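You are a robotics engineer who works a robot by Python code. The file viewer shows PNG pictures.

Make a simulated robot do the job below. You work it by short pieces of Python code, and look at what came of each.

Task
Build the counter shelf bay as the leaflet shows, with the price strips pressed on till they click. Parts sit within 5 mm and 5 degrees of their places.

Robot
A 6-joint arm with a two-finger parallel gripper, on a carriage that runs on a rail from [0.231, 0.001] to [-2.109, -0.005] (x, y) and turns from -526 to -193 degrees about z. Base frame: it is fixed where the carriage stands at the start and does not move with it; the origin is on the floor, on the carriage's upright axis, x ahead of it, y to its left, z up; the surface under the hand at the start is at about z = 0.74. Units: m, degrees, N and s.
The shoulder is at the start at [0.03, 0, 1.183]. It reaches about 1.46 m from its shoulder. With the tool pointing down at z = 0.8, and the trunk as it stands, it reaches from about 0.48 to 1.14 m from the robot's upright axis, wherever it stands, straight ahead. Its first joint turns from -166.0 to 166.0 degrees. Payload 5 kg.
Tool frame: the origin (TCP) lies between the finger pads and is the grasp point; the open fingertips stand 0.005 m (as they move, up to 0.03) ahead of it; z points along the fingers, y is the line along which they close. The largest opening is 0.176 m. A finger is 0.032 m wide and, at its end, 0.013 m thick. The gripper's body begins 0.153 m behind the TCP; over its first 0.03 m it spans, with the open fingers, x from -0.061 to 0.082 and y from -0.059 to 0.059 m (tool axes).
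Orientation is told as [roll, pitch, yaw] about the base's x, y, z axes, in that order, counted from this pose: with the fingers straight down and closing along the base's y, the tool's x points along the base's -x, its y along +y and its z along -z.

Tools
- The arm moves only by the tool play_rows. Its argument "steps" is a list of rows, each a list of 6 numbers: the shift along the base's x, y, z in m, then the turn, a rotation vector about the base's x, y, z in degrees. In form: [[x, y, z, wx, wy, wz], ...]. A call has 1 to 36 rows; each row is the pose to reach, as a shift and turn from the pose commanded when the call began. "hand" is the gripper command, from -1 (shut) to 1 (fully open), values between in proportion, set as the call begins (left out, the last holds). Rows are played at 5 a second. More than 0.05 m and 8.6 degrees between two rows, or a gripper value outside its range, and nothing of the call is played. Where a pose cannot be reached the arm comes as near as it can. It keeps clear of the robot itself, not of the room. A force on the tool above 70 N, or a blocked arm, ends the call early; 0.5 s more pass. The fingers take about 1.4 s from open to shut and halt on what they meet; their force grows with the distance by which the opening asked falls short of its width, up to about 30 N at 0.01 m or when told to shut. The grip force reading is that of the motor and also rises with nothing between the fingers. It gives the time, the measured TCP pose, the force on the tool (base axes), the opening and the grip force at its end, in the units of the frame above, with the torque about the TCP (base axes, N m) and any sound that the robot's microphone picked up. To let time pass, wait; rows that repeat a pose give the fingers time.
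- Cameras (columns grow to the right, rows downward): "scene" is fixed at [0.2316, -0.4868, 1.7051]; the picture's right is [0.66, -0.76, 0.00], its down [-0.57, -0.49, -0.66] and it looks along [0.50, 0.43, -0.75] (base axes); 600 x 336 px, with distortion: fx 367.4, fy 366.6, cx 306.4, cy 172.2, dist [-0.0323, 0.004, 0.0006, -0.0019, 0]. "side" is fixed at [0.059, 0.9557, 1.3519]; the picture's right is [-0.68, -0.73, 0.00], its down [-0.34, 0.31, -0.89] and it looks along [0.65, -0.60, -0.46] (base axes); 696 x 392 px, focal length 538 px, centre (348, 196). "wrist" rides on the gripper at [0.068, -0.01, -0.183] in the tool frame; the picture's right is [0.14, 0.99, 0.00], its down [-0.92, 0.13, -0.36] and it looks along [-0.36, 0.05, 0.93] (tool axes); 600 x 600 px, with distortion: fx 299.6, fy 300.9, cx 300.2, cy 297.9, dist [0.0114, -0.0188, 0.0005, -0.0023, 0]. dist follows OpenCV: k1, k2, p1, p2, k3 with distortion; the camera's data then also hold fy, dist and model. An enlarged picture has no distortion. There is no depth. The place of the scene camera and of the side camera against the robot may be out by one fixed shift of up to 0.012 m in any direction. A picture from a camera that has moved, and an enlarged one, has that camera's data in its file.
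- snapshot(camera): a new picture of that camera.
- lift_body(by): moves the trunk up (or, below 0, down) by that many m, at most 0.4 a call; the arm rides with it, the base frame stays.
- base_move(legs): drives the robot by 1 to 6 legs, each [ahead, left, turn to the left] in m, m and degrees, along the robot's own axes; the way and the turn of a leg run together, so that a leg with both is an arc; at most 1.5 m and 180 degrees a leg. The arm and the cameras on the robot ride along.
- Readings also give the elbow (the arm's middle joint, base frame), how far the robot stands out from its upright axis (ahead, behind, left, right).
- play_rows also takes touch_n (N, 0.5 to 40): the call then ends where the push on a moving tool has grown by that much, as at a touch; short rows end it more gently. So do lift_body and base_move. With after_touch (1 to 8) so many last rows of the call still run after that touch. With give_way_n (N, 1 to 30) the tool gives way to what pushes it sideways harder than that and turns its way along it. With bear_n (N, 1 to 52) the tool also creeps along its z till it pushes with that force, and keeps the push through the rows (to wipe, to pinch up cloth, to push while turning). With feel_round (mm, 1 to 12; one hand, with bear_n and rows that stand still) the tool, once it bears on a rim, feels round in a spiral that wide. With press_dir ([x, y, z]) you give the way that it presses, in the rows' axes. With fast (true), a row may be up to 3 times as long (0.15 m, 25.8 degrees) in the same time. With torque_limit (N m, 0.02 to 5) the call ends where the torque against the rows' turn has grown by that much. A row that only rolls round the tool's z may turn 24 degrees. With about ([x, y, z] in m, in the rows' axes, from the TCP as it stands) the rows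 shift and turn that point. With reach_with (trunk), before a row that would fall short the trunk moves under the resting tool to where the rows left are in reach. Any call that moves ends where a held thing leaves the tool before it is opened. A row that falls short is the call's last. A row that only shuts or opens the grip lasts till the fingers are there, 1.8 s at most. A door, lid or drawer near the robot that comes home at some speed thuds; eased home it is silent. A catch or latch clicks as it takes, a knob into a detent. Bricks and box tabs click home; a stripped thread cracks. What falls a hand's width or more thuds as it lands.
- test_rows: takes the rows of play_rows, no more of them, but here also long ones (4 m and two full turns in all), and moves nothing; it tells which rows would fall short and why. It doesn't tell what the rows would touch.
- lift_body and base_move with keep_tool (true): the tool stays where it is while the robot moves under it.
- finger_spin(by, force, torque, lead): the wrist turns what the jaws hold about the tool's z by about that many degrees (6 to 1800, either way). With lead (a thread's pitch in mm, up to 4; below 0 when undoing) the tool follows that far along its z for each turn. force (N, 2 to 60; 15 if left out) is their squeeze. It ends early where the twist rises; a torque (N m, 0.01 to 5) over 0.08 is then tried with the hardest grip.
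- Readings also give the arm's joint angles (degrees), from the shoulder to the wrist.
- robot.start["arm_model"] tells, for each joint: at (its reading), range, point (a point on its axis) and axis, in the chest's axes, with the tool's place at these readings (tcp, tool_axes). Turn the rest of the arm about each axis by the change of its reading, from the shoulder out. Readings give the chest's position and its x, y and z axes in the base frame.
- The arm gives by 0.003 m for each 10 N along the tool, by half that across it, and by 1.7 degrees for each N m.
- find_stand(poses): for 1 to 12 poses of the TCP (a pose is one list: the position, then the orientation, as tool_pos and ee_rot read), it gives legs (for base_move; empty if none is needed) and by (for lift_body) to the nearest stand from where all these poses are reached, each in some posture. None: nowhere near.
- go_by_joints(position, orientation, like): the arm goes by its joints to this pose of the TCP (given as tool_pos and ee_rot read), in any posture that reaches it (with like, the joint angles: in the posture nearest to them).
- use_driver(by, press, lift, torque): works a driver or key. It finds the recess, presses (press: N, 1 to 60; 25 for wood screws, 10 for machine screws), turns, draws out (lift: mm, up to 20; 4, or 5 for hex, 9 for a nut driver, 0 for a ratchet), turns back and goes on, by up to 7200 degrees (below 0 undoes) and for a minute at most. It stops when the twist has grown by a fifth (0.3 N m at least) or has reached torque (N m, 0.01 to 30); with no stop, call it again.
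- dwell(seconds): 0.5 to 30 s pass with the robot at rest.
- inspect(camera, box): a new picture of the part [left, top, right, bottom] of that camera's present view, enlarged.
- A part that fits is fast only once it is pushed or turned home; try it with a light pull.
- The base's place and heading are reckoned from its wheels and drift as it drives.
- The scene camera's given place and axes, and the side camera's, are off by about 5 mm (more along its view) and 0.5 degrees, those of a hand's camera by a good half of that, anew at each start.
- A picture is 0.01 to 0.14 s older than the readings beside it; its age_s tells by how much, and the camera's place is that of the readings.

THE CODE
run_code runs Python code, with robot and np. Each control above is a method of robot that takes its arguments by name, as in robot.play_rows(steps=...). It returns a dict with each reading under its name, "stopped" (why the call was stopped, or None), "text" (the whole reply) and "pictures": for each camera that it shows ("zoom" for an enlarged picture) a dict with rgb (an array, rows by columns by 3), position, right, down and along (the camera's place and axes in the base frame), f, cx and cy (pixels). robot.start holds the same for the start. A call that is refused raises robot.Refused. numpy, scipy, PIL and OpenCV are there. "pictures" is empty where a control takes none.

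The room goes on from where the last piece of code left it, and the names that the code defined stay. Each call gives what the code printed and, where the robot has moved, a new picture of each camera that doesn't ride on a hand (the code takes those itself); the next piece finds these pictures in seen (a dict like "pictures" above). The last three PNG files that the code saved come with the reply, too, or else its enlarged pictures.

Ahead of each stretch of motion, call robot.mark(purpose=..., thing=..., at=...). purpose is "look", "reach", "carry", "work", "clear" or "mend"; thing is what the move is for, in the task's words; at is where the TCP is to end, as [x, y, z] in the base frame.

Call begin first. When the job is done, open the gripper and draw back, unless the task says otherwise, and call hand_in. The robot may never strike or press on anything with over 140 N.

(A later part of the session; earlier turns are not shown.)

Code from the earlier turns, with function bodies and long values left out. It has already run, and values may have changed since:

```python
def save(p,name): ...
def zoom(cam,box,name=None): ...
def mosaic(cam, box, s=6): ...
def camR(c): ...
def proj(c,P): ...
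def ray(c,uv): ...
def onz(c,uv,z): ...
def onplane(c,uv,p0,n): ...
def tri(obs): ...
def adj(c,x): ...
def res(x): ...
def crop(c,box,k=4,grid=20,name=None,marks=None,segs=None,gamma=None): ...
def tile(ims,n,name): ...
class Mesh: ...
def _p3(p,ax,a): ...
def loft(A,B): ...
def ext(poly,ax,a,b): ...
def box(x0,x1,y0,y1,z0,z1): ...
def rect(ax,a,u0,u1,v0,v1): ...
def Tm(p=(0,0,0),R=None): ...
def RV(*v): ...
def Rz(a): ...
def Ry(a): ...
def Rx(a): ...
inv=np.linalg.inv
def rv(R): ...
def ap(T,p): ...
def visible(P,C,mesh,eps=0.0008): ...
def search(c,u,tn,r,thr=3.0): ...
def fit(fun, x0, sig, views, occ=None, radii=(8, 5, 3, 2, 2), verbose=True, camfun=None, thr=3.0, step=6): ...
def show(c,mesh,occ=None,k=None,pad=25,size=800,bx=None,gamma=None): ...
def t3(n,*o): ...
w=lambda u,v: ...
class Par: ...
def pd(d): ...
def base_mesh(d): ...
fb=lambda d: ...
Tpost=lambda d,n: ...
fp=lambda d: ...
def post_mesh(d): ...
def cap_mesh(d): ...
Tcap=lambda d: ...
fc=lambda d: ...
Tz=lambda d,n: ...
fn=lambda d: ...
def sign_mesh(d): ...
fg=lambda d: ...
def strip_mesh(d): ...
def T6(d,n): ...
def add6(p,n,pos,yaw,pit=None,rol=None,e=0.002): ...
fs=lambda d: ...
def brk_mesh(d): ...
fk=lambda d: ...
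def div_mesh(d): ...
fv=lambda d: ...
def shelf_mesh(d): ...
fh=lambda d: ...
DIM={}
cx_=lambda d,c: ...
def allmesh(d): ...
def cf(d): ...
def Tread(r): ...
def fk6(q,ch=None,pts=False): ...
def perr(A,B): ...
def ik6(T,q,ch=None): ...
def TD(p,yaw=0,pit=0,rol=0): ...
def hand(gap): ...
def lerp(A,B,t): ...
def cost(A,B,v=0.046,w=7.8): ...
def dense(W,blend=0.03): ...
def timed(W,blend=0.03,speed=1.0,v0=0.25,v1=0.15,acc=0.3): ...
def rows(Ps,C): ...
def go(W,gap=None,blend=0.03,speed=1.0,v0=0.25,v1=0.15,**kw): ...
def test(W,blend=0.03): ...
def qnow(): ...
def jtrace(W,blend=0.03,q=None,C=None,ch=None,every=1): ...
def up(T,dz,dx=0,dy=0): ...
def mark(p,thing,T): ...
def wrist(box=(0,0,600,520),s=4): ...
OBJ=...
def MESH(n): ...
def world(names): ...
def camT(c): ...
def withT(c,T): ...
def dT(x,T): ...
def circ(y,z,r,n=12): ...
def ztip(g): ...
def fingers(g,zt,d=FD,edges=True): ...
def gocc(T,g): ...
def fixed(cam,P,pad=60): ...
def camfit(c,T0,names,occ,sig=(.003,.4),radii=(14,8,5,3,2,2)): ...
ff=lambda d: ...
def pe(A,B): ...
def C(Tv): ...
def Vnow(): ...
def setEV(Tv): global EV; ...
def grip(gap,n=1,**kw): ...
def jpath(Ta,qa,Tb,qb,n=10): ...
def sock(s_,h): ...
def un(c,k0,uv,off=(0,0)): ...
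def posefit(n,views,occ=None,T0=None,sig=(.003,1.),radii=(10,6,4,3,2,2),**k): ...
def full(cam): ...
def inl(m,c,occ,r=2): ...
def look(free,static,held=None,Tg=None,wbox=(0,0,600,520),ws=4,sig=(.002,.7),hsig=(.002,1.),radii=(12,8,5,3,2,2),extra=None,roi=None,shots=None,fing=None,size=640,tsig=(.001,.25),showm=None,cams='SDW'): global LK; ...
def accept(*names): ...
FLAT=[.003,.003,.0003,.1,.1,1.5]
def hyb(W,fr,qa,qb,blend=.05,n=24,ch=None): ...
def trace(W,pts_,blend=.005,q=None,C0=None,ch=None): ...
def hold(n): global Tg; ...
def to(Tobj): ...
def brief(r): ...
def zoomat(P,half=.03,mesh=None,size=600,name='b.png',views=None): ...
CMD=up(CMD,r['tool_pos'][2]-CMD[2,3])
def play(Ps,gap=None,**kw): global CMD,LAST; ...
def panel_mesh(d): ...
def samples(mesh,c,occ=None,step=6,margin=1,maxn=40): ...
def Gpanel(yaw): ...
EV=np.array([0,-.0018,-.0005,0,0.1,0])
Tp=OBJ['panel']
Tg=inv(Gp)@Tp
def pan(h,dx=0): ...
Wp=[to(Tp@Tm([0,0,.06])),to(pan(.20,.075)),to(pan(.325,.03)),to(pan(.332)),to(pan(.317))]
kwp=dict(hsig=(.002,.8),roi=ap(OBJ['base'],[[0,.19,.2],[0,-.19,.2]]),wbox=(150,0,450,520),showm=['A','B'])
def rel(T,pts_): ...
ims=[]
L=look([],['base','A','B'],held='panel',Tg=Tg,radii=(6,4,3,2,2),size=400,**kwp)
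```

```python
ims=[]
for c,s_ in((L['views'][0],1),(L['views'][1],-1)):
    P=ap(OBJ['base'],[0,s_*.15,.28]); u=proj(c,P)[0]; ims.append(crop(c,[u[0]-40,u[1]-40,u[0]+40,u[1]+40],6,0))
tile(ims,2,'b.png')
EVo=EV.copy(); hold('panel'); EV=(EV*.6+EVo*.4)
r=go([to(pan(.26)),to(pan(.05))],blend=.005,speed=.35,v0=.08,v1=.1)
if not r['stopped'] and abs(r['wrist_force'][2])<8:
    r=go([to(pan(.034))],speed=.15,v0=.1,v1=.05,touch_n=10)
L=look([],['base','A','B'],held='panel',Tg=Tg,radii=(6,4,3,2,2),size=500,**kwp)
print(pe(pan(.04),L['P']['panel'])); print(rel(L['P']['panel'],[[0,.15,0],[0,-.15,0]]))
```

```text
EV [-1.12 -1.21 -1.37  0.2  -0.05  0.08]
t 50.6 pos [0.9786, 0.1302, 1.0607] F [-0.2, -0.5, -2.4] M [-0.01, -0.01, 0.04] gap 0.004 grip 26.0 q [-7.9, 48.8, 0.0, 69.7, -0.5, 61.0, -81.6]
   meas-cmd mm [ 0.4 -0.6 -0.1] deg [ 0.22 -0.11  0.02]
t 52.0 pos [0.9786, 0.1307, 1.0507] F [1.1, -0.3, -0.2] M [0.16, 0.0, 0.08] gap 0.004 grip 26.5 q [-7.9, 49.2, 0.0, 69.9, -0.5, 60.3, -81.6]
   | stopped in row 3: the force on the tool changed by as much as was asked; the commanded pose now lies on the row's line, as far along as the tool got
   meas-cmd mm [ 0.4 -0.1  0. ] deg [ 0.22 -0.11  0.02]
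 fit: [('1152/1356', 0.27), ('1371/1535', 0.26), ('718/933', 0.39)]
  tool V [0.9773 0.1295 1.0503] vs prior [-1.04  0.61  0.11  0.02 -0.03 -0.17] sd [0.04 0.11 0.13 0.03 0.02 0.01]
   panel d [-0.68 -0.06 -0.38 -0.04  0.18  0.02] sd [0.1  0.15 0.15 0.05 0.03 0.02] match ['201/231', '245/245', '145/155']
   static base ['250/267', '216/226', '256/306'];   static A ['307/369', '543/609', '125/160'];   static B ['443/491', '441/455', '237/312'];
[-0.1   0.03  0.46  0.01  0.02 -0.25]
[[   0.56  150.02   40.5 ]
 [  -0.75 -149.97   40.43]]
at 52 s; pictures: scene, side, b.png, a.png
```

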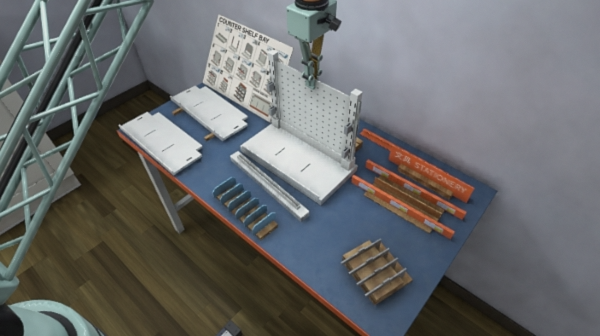

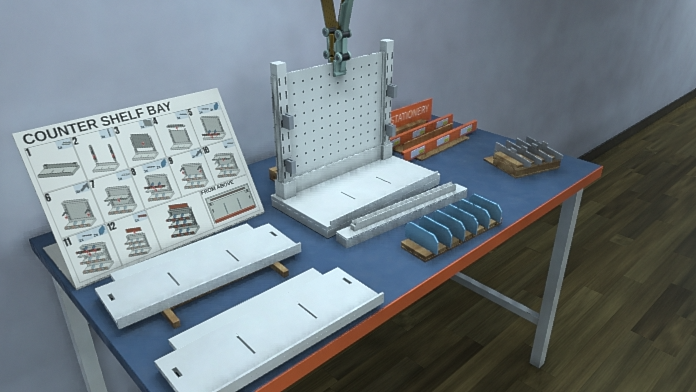

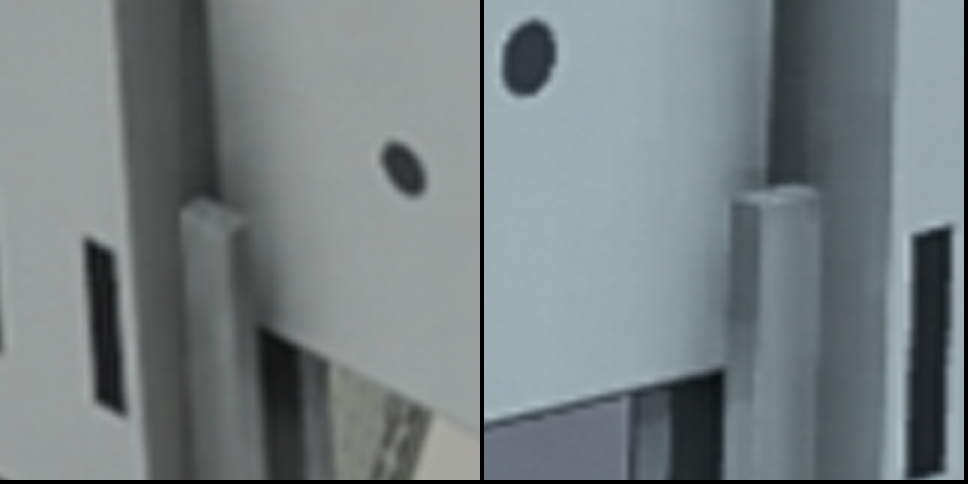

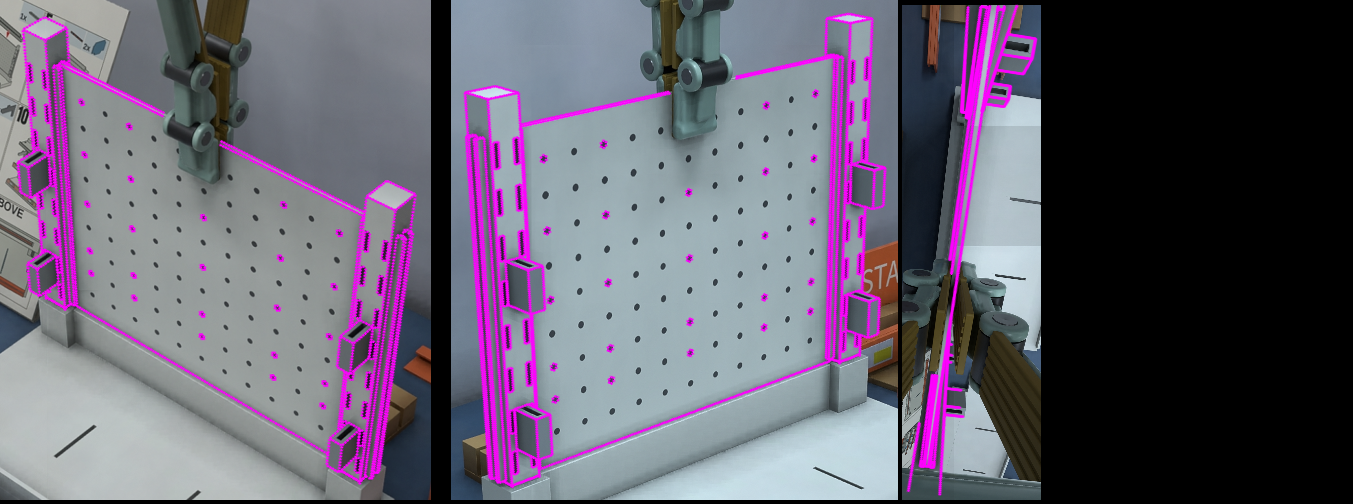

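```python
OBJ['panel']=LK['P']['panel']
EV=np.array([-.0003,-.0013,-.0008,0.1,0.1,0])
def Gcap(): return OBJ['cap']@TD([0,0,.008+.030],90)
Hc=C(up(Gcap(),.05))
mark('clear','back panel',up(CMD,.06))
grip(.03)
mark('reach','cap',C(Gcap()))
go([up(CMD,.075),up(CMD,.075,-.09),up(Hc,.10),Hc],gap=.052,blend=[.025,.05,.05])
L=look(['cap'],['base','v0','v1','v2','v3','v4','v5'],sig=FLAT)
```

```text
t 52.7 pos [0.9785, 0.1307, 1.0507] F [-0.1, 0.0, -0.7] M [0.01, -0.04, 0.01] gap 0.0301 grip 0.0 q [-7.9, 49.2, 0.0, 69.9, -0.5, 60.3, -81.6]
   | mean force: [0.12, -0.06, 0.04]
   meas-cmd mm [ 0.3 -0.1  0. ] deg [ 0.22 -0.11  0.02]
t 55.9 pos [0.7487, 0.1294, 0.8277] F [0.2, 0.6, 0.5] M [-0.07, 0.04, 0.0] gap 0.0521 grip 0.1 q [-10.2, 48.2, 0.0, 110.1, -0.3, 21.6, -74.2]
   meas-cmd mm [-0.4 -0.1 -1.7] deg [-0.01  0.01  0.  ]
 fit: [('835/962', 0.26), ('948/1131', 0.34), ('1224/1508', 0.43)]
  tool V [0.7484 0.1291 0.8285] vs prior [-0.59  1.58  0.43  0.06  0.12  0.08] sd [0.05 0.04 0.05 0.04 0.02 0.01]
   cap d [ 0.12 -0.04 -0.09  0.02  0.01  0.01] sd [0.06 0.08 0.07 0.03 0.08 0.02] match ['316/360', '377/384', '454/499']
   static base ['186/224', '254/312', '190/262'];   static v0 ['41/42', '85/88', '-'];   static v1 ['52/56', '76/83', '61/62'];   static v2 ['55/58', '79/81', '126/146'];   static v3 ['55/58', '74/78', '136/141'];   static v4 ['56/58', '39/39', '136/148'];   static v5 ['51/58', '18/18', '130/164'];
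at 56 s; pictures: scene, side, a.png
```

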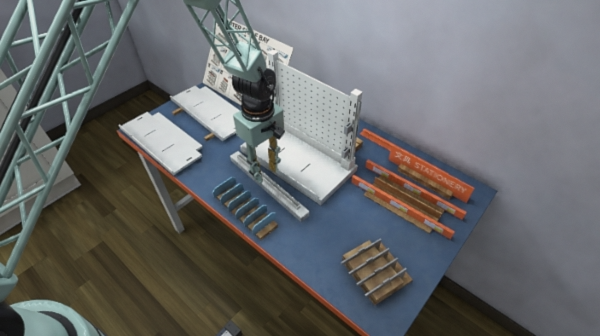

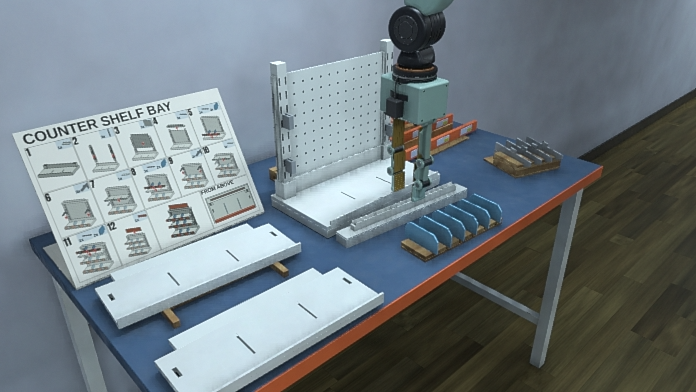

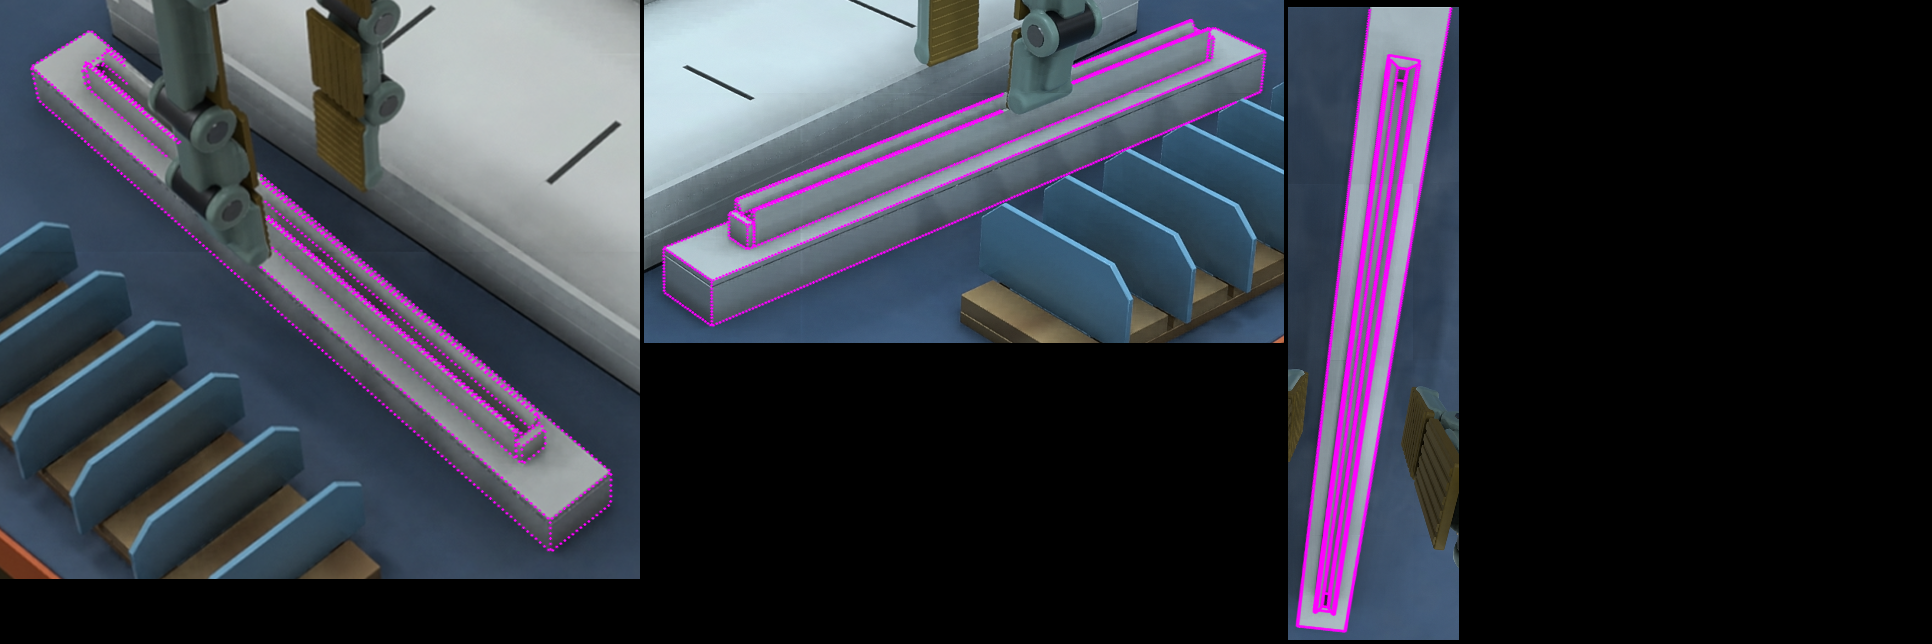

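```python
accept('cap'); Gc=Gcap()
go(C(Gc),speed=.5)
r=grip(0.0)
Tg=inv(Gc)@OBJ['cap']
assert 0.033<r['finger_gap']<0.039
mark('carry','cap',to(pan(.29)))
go([up(CMD,.09),to(pan(.345,-.09)),to(pan(.345)),to(pan(.315))],blend=[.05,.06,.02],speed=.9,v1=.08)
kwc=dict(hsig=(.002,.8),roi=ap(OBJ['base'],[[0,.19,.18],[0,-.19,.18]]),wbox=(100,0,500,520),showm=['A','B'])
L=look(['A','B'],['base','panel'],held='cap',Tg=Tg,sig=(.0005,.2),radii=(12,8,5,3,2,2),**kwc)
print(pe(pan(.315),L['P']['cap'])); print(rel(L['P']['cap'],[[0,.165,0],[0,-.165,0]]),rel(L['P']['A'],[0,0,.31]),rel(L['P']['B'],[0,0,.31]))
```

```text
EV [-0.69 -0.39 -0.93  0.09  0.17  0.08]
t 57.2 pos [0.7497, 0.1277, 0.7783] F [-0.9, -1.0, 0.5] M [-0.03, -0.01, -0.01] gap 0.0521 grip 0.1 q [-10.1, 52.2, 0.0, 109.8, -0.3, 17.9, -74.2]
   meas-cmd mm [ 0.1 -0.9 -1.2] deg [-0.04 -0.03  0.07]
t 57.9 pos [0.7498, 0.1275, 0.7779] F [-0.4, -0.7, 1.1] M [-0.06, 0.04, 0.01] gap 0.0357 grip 29.6 q [-10.1, 52.2, 0.0, 109.8, -0.4, 17.8, -74.2]
   | mean force: [0.05, -0.25, 0.07]
   meas-cmd mm [ 0.2 -1.1 -1.6] deg [-0.04 -0.03  0.27]
t 61.6 pos [0.9778, 0.1273, 1.1249] F [0.5, 0.3, -2.4] M [-0.01, -0.03, 0.01] gap 0.0357 grip 29.8 q [-7.7, 46.7, 0.0, 65.8, -0.1, 67.4, -82.2]
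   meas-cmd mm [-0.4 -1.8  0.2] deg [-0.01 -0.03  0.03]
 fit: [('1542/1796', 0.27), ('1812/2060', 0.26), ('441/659', 0.51)]
  tool V [0.9767 0.1278 1.1239] vs prior [-1.19  1.26 -0.48  0.06  0.05  0.04] sd [0.14 0.26 0.14 0.04 0.03 0.04]
   A d [ 0.04 -0.02  0.06  0.   -0.02 -0.02] sd [0.17 0.15 0.09 0.04 0.05 0.16] match ['285/354', '514/603', '-']
   B d [ 0.23 -0.17 -0.01 -0.04 -0.05 -0.12] sd [0.15 0.14 0.1  0.04 0.04 0.17] match ['421/477', '409/447', '-']
   cap d [ 0.15  0.54  1.42  0.02  0.   -0.03] sd [0.08 0.16 0.13 0.05 0.13 0.01] match ['311/341', '306/329', '350/478']
   static base ['318/373', '381/413', '139/181'];   static panel ['244/251', '260/268', '-'];
[-0.59 -0.44  1.65  0.02 -0.07 -0.02]
[[  -0.54  164.56  316.7 ]
 [  -0.65 -165.44  316.59]] [  0.02 164.92 310.16] [   0.   -165.04  309.98]
at 62 s; pictures: scene, side, a.png
```

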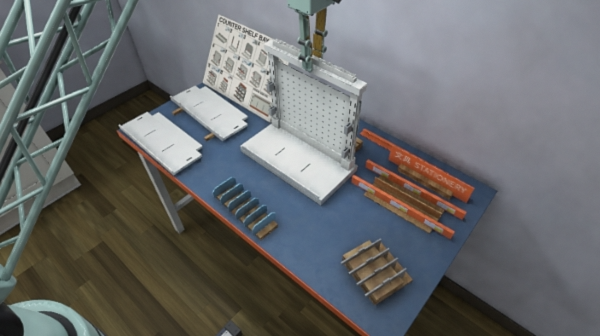

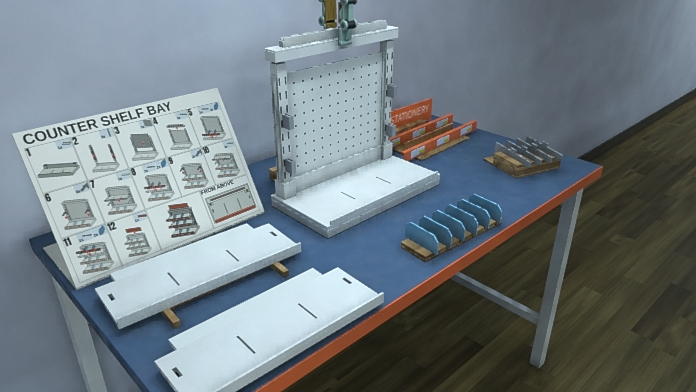

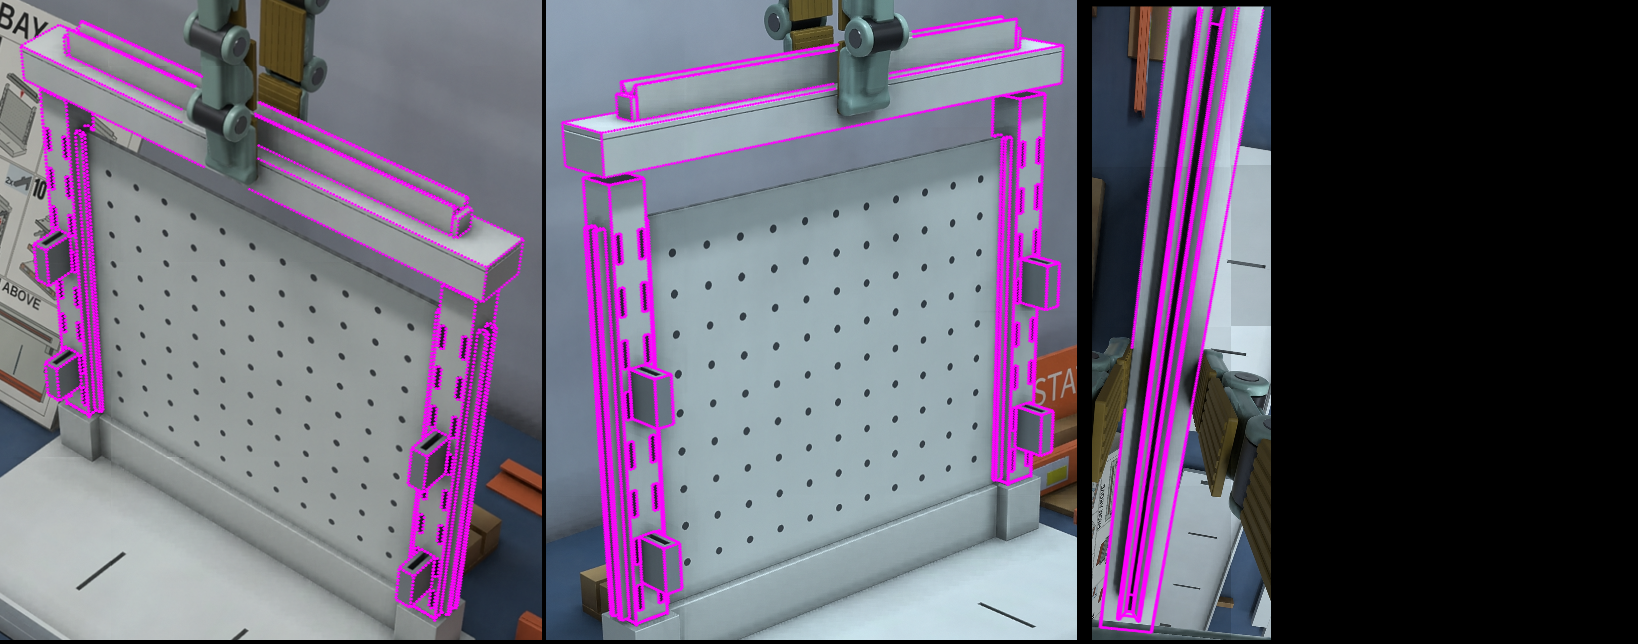

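```python
hold('cap')
r=go([to(pan(.313)),to(pan(.282))],blend=.001,speed=.15,v0=.03,v1=.05,touch_n=9)
L=look([],['base','panel','A','B'],held='cap',Tg=Tg,radii=(8,5,3,2,2),size=500,**kwc)
print(pe(pan(.29),L['P']['cap'])); print(rel(L['P']['cap'],[[0,.165,0],[0,-.165,0]]))
```

```text
EV [-1.48 -1.37 -0.7   0.1   0.1   0.09]
t 63.6 pos [0.9798, 0.1294, 1.0989] F [0.2, -0.6, -0.6] M [0.15, 0.0, 0.04] gap 0.0357 grip 29.5 q [-7.8, 47.7, 0.0, 67.0, -0.1, 65.2, -82.2]
   | stopped in row 6: the force on the tool changed by as much as was asked; the commanded pose now lies on the row's line, as far along as the tool got
   meas-cmd mm [ 0.9 -0.2  0. ] deg [ 0.01 -0.    0.01]
 fit: [('1061/1244', 0.32), ('1098/1210', 0.24), ('410/619', 0.45)]
  tool V [0.9781 0.1281 1.0977] vs prior [-1.02  0.6  -0.94  0.14 -0.01  0.03] sd [0.12 0.32 0.17 0.05 0.03 0.03]
   cap d [-0.3   0.51 -0.23 -0.07  0.31 -0.01] sd [0.09 0.28 0.16 0.06 0.14 0.01] match ['322/339', '304/328', '293/403']
   static base ['84/100', '-', '140/189'];   static panel ['158/162', '152/152', '-'];   static A ['277/330', '290/335', '9/11'];   static B ['270/313', '374/395', '17/17'];
[ 0.42  0.5   0.15  0.02  0.24 -0.02]
[[   0.49  165.5   290.2 ]
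 [   0.35 -164.5   290.09]]
at 64 s; pictures: scene, side, a.png
```

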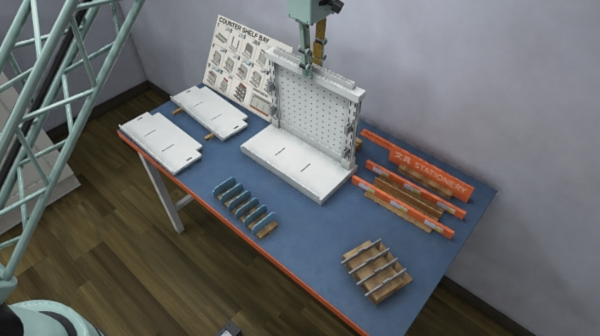

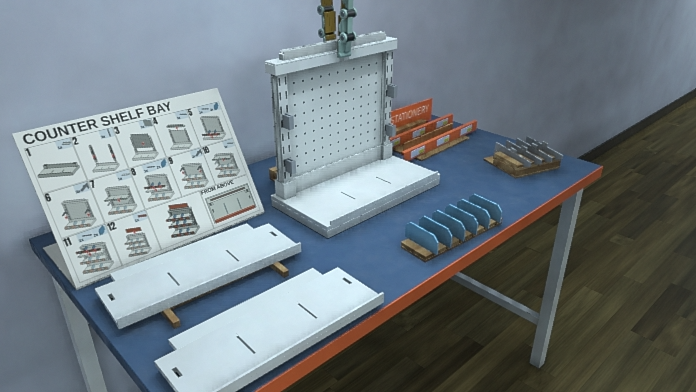

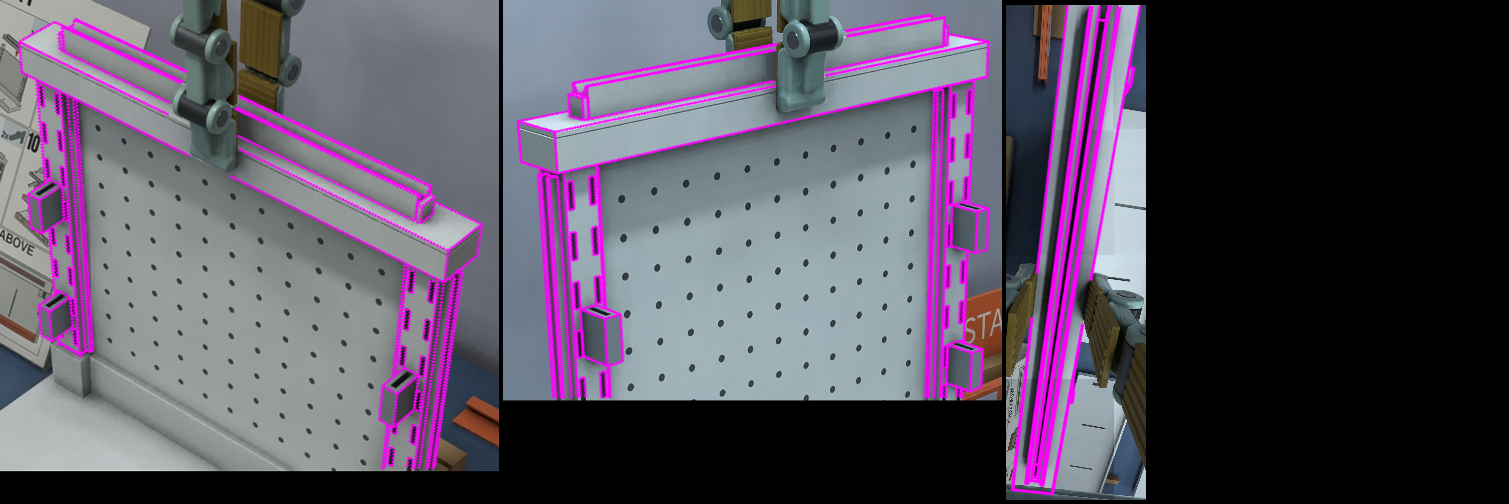

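```python
OBJ['cap']=LK['P']['cap']
EV=np.array([-.0003,-.0015,-.0008,0.1,0.1,0])
def Gstrip(n,y=0): return OBJ[n]@TD([DIM['s_d']/2,y,-.0105+ztip(.011)],90)
print(ztip(.011))
Hs=C(up(Gstrip('s1'),.035))
mark('clear','cap',up(CMD,.06))
grip(.05)
mark('reach','first price strip',C(Gstrip('s1')))
go([up(CMD,.065),Tm([.95,-.17,1.16],Hs[:3,:3]),up(Hs,.12),Hs],blend=[.025,.08,.05],gap=.05)
L=look(['s1'],['base','s2','sign','B','k0','k1','k2','k3'],sig=(.002,.7))
```

```text
0.02891258426451062
t 64.4 pos [0.9798, 0.1293, 1.099] F [-0.5, 0.5, 0.6] M [-0.01, -0.02, -0.01] gap 0.0498 grip 0.2 q [-7.8, 47.7, 0.0, 67.0, -0.1, 65.2, -82.2]
   | mean force: [0.1, 0.21, 0.03]
   meas-cmd mm [ 0.9 -0.3  0.1] deg [ 0.01 -0.    0.01]
t 68.5 pos [0.9527, -0.2605, 0.8337] F [0.1, -0.1, -0.3] M [0.02, -0.03, -0.02] gap 0.0498 grip 0.0 q [15.8, 60.7, 0.0, 73.6, 0.0, 45.4, -108.1]
   meas-cmd mm [-0.8 -1.  -0.9] deg [-0.1   0.05  0.05]
 fit: [('722/790', 0.2), ('573/695', 0.32), ('768/1289', 0.55)]
  tool V [ 0.9523 -0.2603  0.8331] vs prior [-0.86  1.78 -0.62  0.07  0.01  0.1 ] sd [0.08 0.06 0.06 0.02 0.03 0.01]
   s1 d [ 0.22 -0.17 -0.16  0.06  0.03  0.04] sd [0.07 0.17 0.1  0.05 0.27 0.02] match ['216/216', '211/212', '121/127']
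   static base ['90/95', '67/69', '74/169'];   static s2 ['189/191', '120/145', '199/231'];   static sign ['53/82', '52/74', '71/98'];   static B ['95/109', '131/147', '0/40'];   static k0 ['51/54', '-', '186/218'];   static k1 ['14/16', '-', '73/157'];   static k2 ['-', '-', '60/105'];   static k3 ['-', '-', '11/58'];
at 68 s; pictures: scene, side, a.png
```

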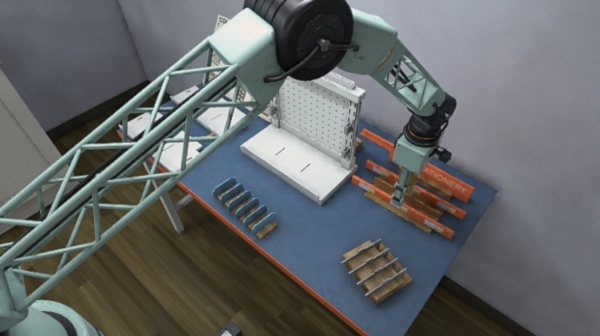

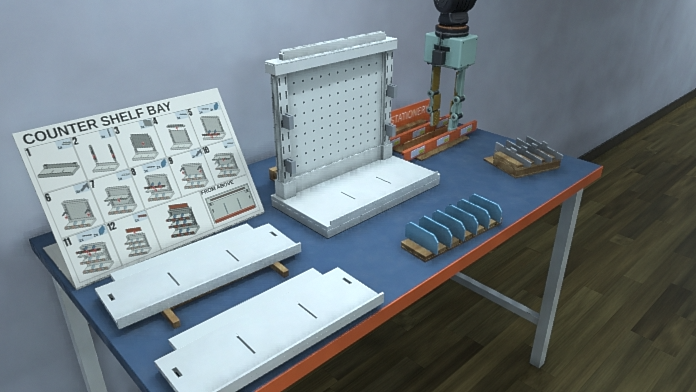

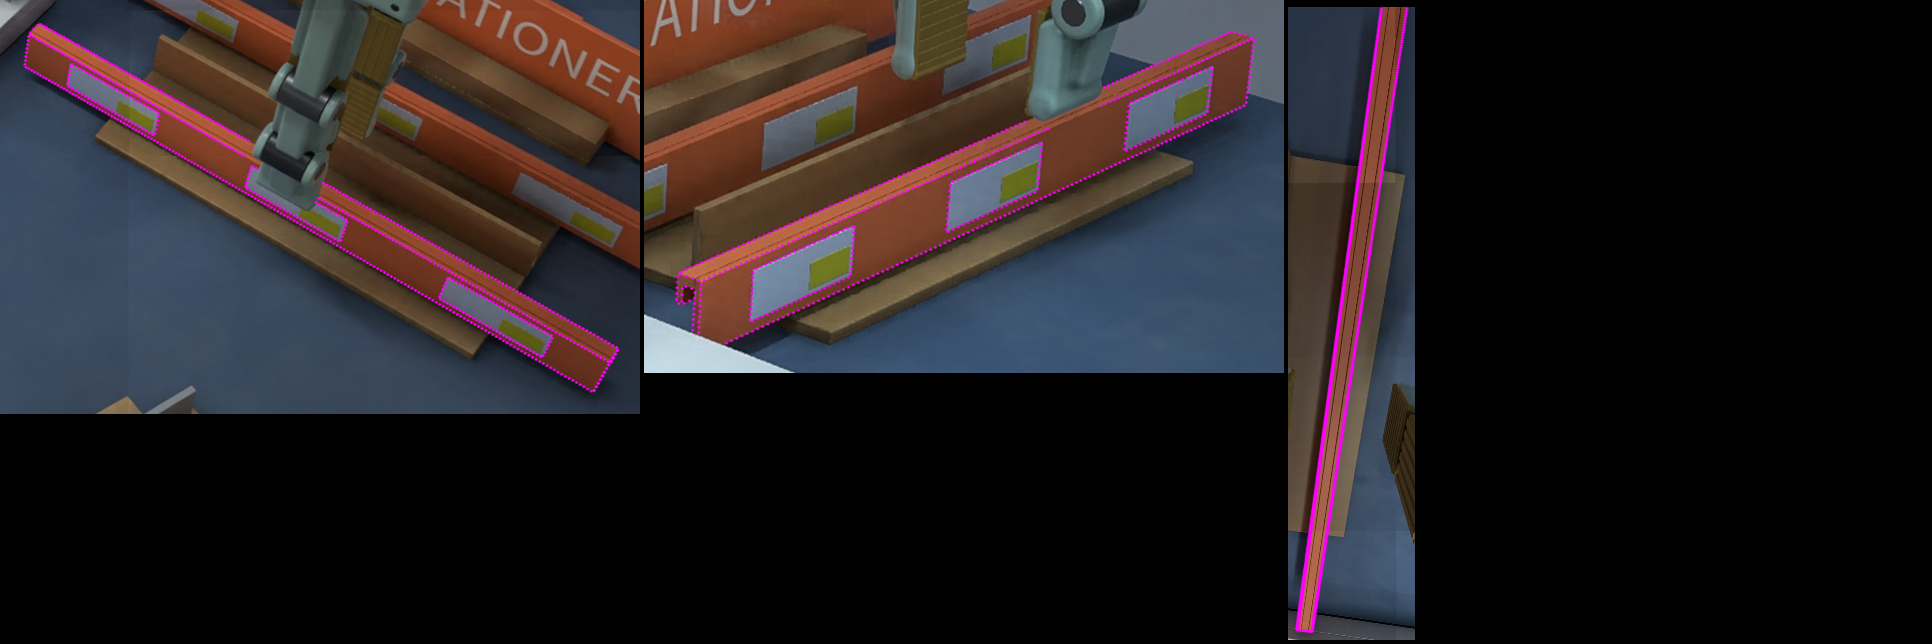

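```python
accept('s1'); Gs=Gstrip('s1')
go(C(Gs),speed=.25,gap=.025)
r=grip(0.0)
Tg=inv(Gs)@OBJ['s1']
assert 0.007<r['finger_gap']<0.013
def stp(h,dx=0,Tb=None,x0=None):
    Tb=OBJ['base'] if Tb is None else Tb; x0=DIM['b_x0'] if x0 is None else x0
    return Tb@Tm([x0-DIM['s_tf']+dx,0,.014+h])
mark('carry','first price strip',to(stp(0)))
Tq=to(stp(.075,-.008))
go([up(CMD,.085),Tm([.83,-.21,CMD[2,3]+.085],Tq[:3,:3]),Tq,to(stp(.018,-.004))],blend=[.03,.08,.04],speed=.9,v0=.15,v1=.08)
kws=dict(hsig=(.0015,1.),roi=ap(OBJ['base'],[[-.18,.2,-.03],[-.18,-.2,-.03],[-.05,0,0]]),wbox=(100,0,500,520),showm=['base'])
L=look([],['base'],held='s1',Tg=Tg,radii=(12,8,5,3,2,2),**kws)
print(pe(stp(.018,-.004),L['P']['s1'])); print(rel(L['P']['s1'],[[DIM['s_tf'],.18,0],[DIM['s_tf'],-.18,0]]))
zoomat(ap(L['P']['s1'],[.005,.18,-.015]),.025,views=L['views'][:2])
```

```text
EV [-1.24 -0.78 -1.47  0.05  0.08  0.13]
t 69.7 pos [0.9531, -0.2629, 0.7984] F [-0.7, -0.5, 0.6] M [0.04, 0.01, 0.03] gap 0.0255 grip 0.0 q [15.8, 62.9, 0.0, 73.0, 0.0, 43.8, -108.2]
   meas-cmd mm [-1.6 -2.4 -1.7] deg [-0.21  0.11  0.14]
t 70.4 pos [0.9532, -0.2631, 0.798] F [0.2, 0.0, 0.1] M [0.02, 0.01, 0.02] gap 0.011 grip 29.6 q [15.8, 62.9, 0.0, 72.9, 0.1, 43.8, -108.2]
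   | mean force: [-0.06, -0.08, -0.2]
   meas-cmd mm [-1.5 -2.6 -2.1] deg [-0.21  0.11  0.14]
t 74.5 pos [0.8017, 0.1292, 0.8219] F [-0.2, 0.6, -0.2] M [0.02, -0.01, 0.0] gap 0.011 grip 29.8 q [-9.4, 51.1, 0.0, 102.6, 0.1, 26.3, -80.6]
   meas-cmd mm [-0.9 -0.2 -0.7] deg [0.15 0.08 0.08]
 fit: [('323/355', 0.32), ('378/435', 0.27), ('184/247', 0.34)]
  tool V [0.8008 0.1286 0.8209] vs prior [-0.97  1.01 -0.72  0.03 -0.12 -0.03] sd [0.16 0.14 0.56 0.16 0.2  0.03]
   s1 d [ 0.03  0.01  0.39 -0.01 -0.24 -0.03] sd [0.05 0.22 0.57 0.17 0.29 0.02] match ['159/181', '228/242', '101/113']
   static base ['167/173', '180/193', '100/134'];
[-0.46  0.03  0.12  0.08 -0.36 -0.09]
[[-179.1   180.03   32.39]
 [-179.66 -179.97   31.88]]
at 74 s; pictures: scene, side, a.png, b.png
```

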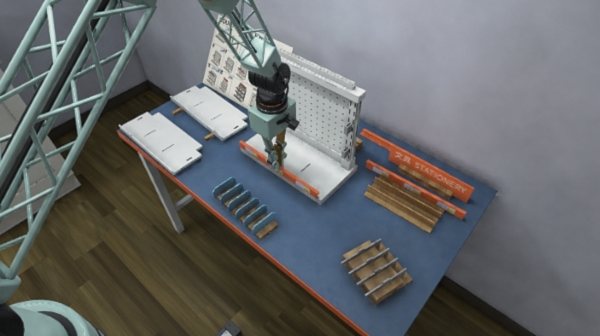

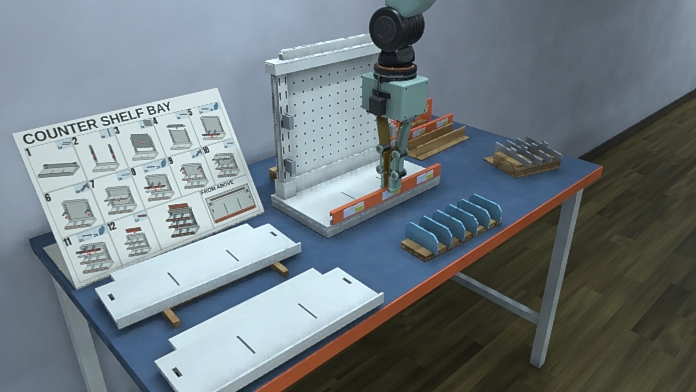

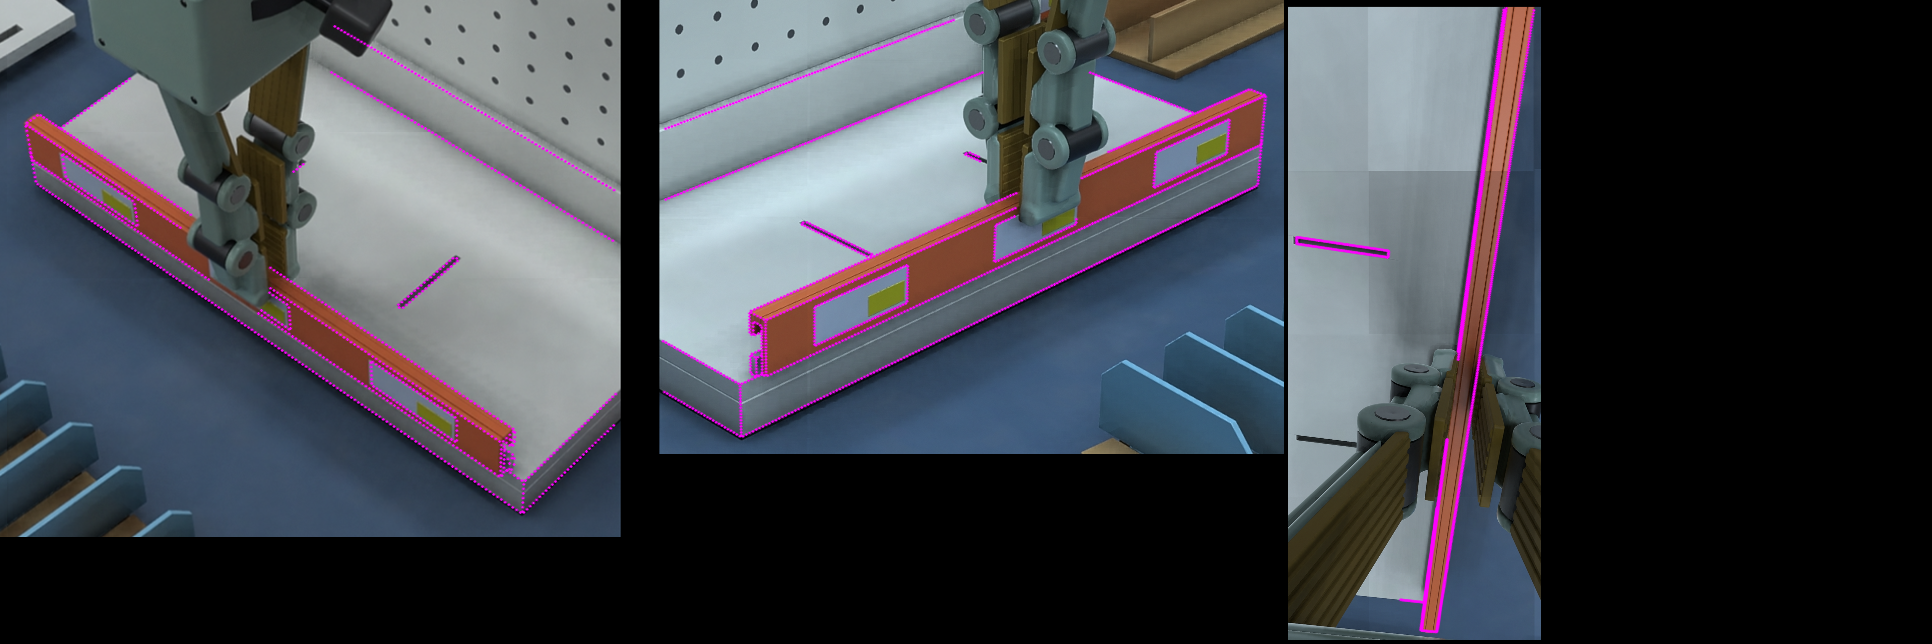

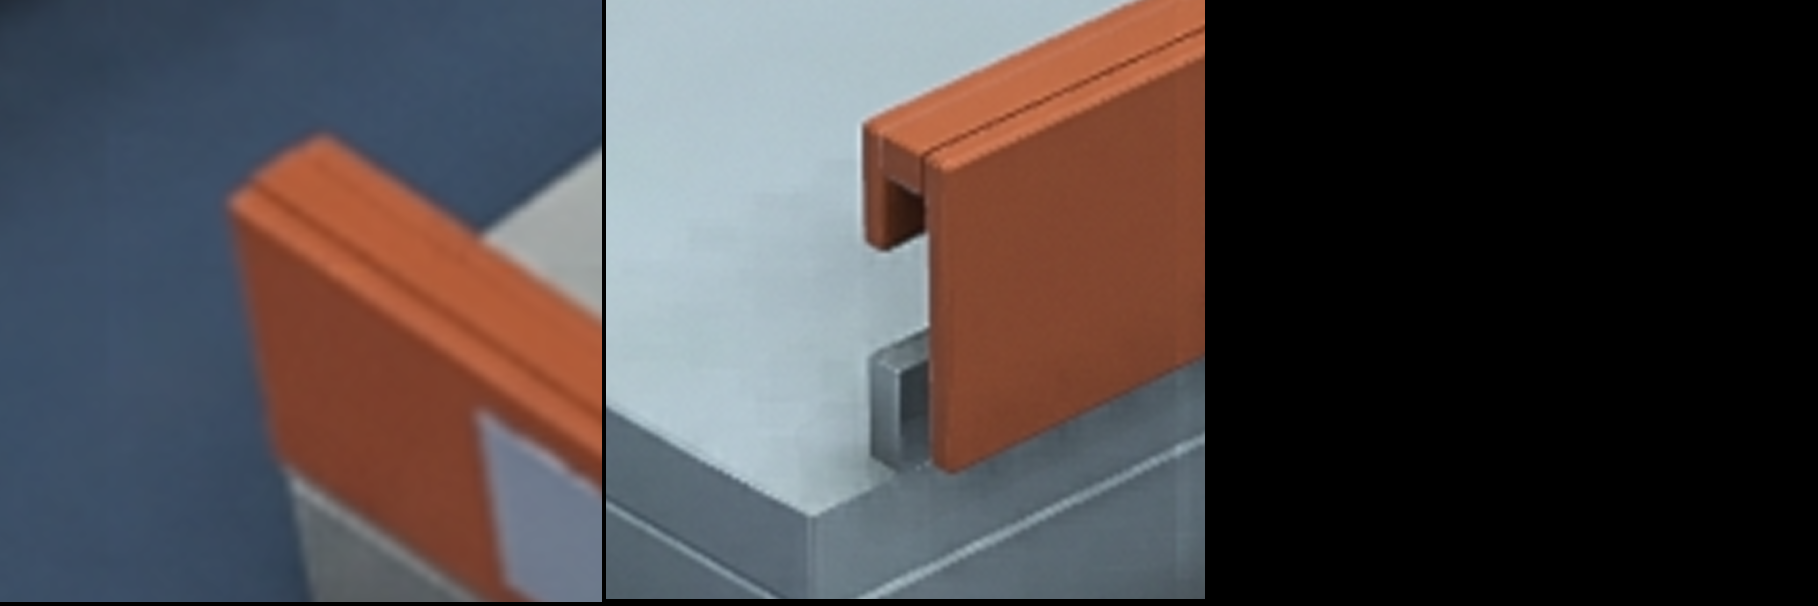

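```python
DIM.update(s_tf=.003,s_tb=.003,s_d=.011,s_h=.030,s_hb=.012)
hold('s1')
r=go([to(stp(.0125,.0001)),to(stp(-.003,.0001))],blend=.002,speed=.12,v0=.03,v1=.05,touch_n=6)
L=look([],['base'],held='s1',Tg=Tg,radii=(8,5,3,2,2),size=500,**kws)
print(pe(stp(0),L['P']['s1'])); print(rel(L['P']['s1'],[[DIM['s_tf'],.18,0],[DIM['s_tf'],-.18,0]]))
def ends(n,size=500):
    ims=[]
    for c,s_ in((LK['views'][1],1),(LK['views'][0],-1)):
        P=ap(LK['P'].get(n,OBJ[n]),[.005,s_*.18,-.013]); u=proj(c,P)[0]; r_=c['f']*.022/((P-c['position'])@camR(c)[2]); ims.append(crop(c,[u[0]-r_,u[1]-r_,u[0]+r_,u[1]+r_],size/2/r_,0))
    tile(ims,2,'b.png')
ends('s1')
```

```text
EV [-1.76 -0.78 -1.73  0.14 -0.04  0.07]
t 76.2 pos [0.8053, 0.1281, 0.8033] F [-1.1, -2.4, -0.9] M [-0.07, -0.08, 0.0] gap 0.011 grip 30.0 q [-9.4, 52.6, 0.0, 102.0, -0.2, 25.3, -80.4]
   | heard: snap
   | stopped in row 5: the force on the tool changed by as much as was asked; the commanded pose now lies on the row's line, as far along as the tool got
   meas-cmd mm [-1.6 -1.3  0. ] deg [ 0.14 -0.37 -0.01]
 fit: [('330/349', 0.4), ('344/423', 0.52), ('142/191', 0.45)]
  tool V [0.8042 0.1277 0.8023] vs prior [-1.25  0.77 -0.33 -0.01 -0.13  0.01] sd [0.18 0.11 0.52 0.15 0.23 0.06]
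   s1 d [-0.05  0.72  0.56  0.03 -0.28  0.  ] sd [0.05 0.21 0.49 0.15 0.34 0.02] match ['177/181', '229/239', '99/108']
   static base ['165/168', '175/183', '48/83'];
[-0.77 -0.18  0.08  0.02 -0.61 -0.03]
[[-175.61  179.82   14.18]
 [-175.78 -180.18   14.04]]
at 76 s; pictures: scene, side, a.png, b.png
```

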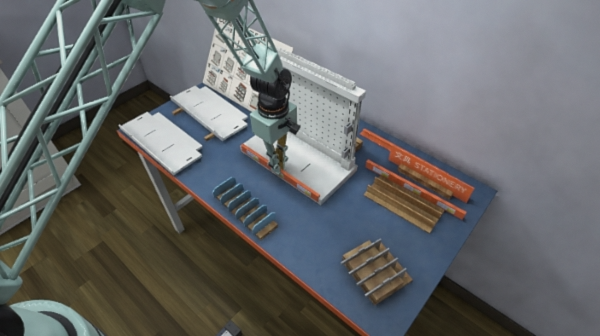

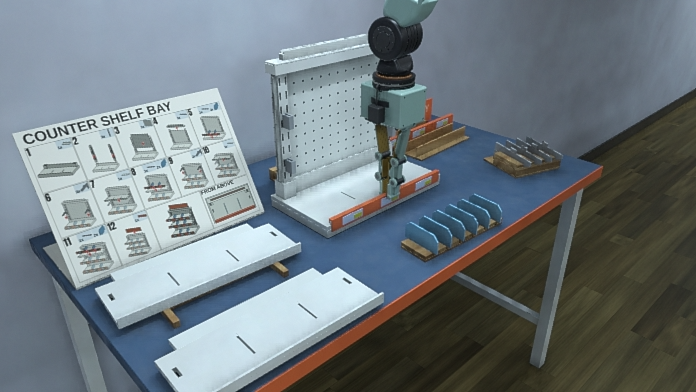

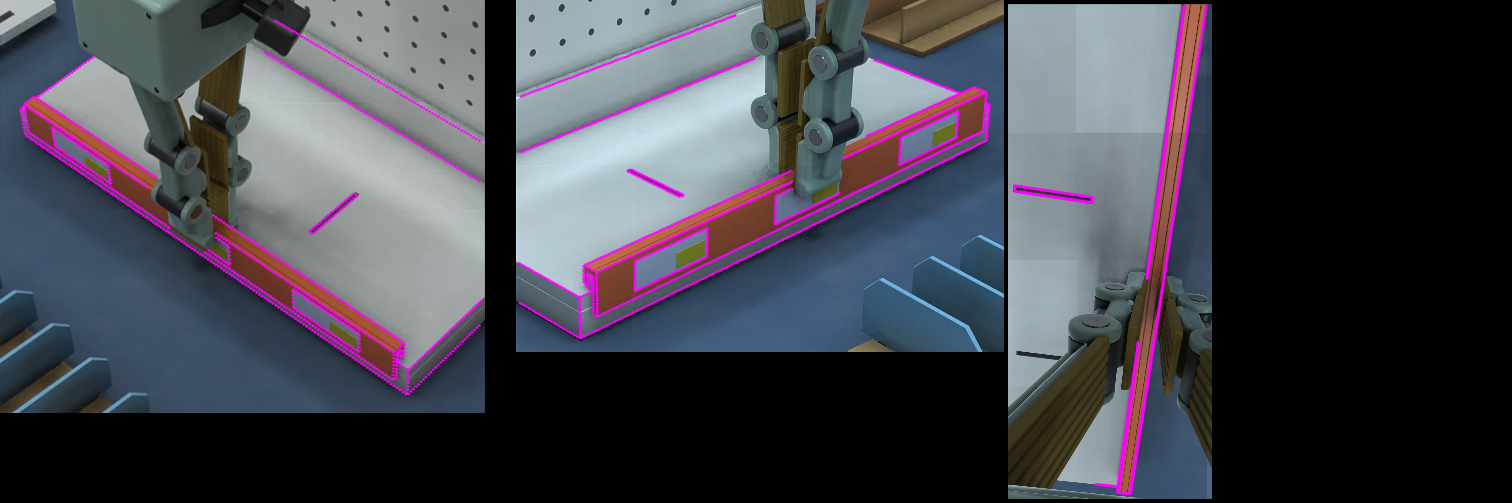

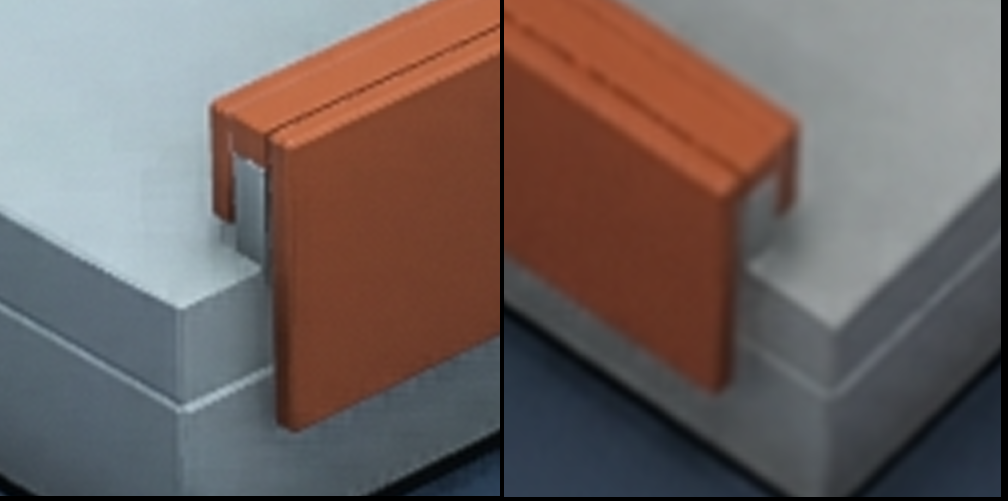

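```python
mark('work','first price strip',up(CMD,.001))
z0=r['tool_pos'][2]
r=play([up(CMD,.0005),up(CMD,.001),up(CMD,.001),up(CMD,.001)])
L=look([],['base'],held='s1',Tg=Tg,radii=(5,3,2,2),size=300,**kws)
print(rel(L['P']['s1'],[[DIM['s_tf'],.18,0],[DIM['s_tf'],-.18,0]]))
```

```text
t 77.1 pos [0.8053, 0.1281, 0.8033] F [-1.4, -2.7, -4.4] M [-0.04, -0.1, -0.02] gap 0.011 grip 30.1 q [-9.4, 52.6, 0.0, 102.0, -0.2, 25.4, -80.4]
   | mean force: [-1.82, -2.72, -4.62]
   meas-cmd mm [-1.6 -1.3 -1. ] deg [ 0.14 -0.27 -0.01]
 fit: [('327/349', 0.41), ('348/425', 0.49), ('137/191', 0.5)]
  tool V [0.8043 0.1273 0.8026] vs prior [-1.22  0.38 -0.44 -0.   -0.13  0.02] sd [0.18 0.11 0.53 0.15 0.23 0.06]
   s1 d [-0.06  1.07  0.26  0.03 -0.33  0.01] sd [0.05 0.21 0.51 0.16 0.34 0.02] match ['177/181', '230/241', '100/108']
   static base ['165/168', '176/184', '44/83'];
[[-175.64  179.78   14.19]
 [-175.77 -180.22   14.04]]
at 77 s; pictures: scene, side, a.png
```

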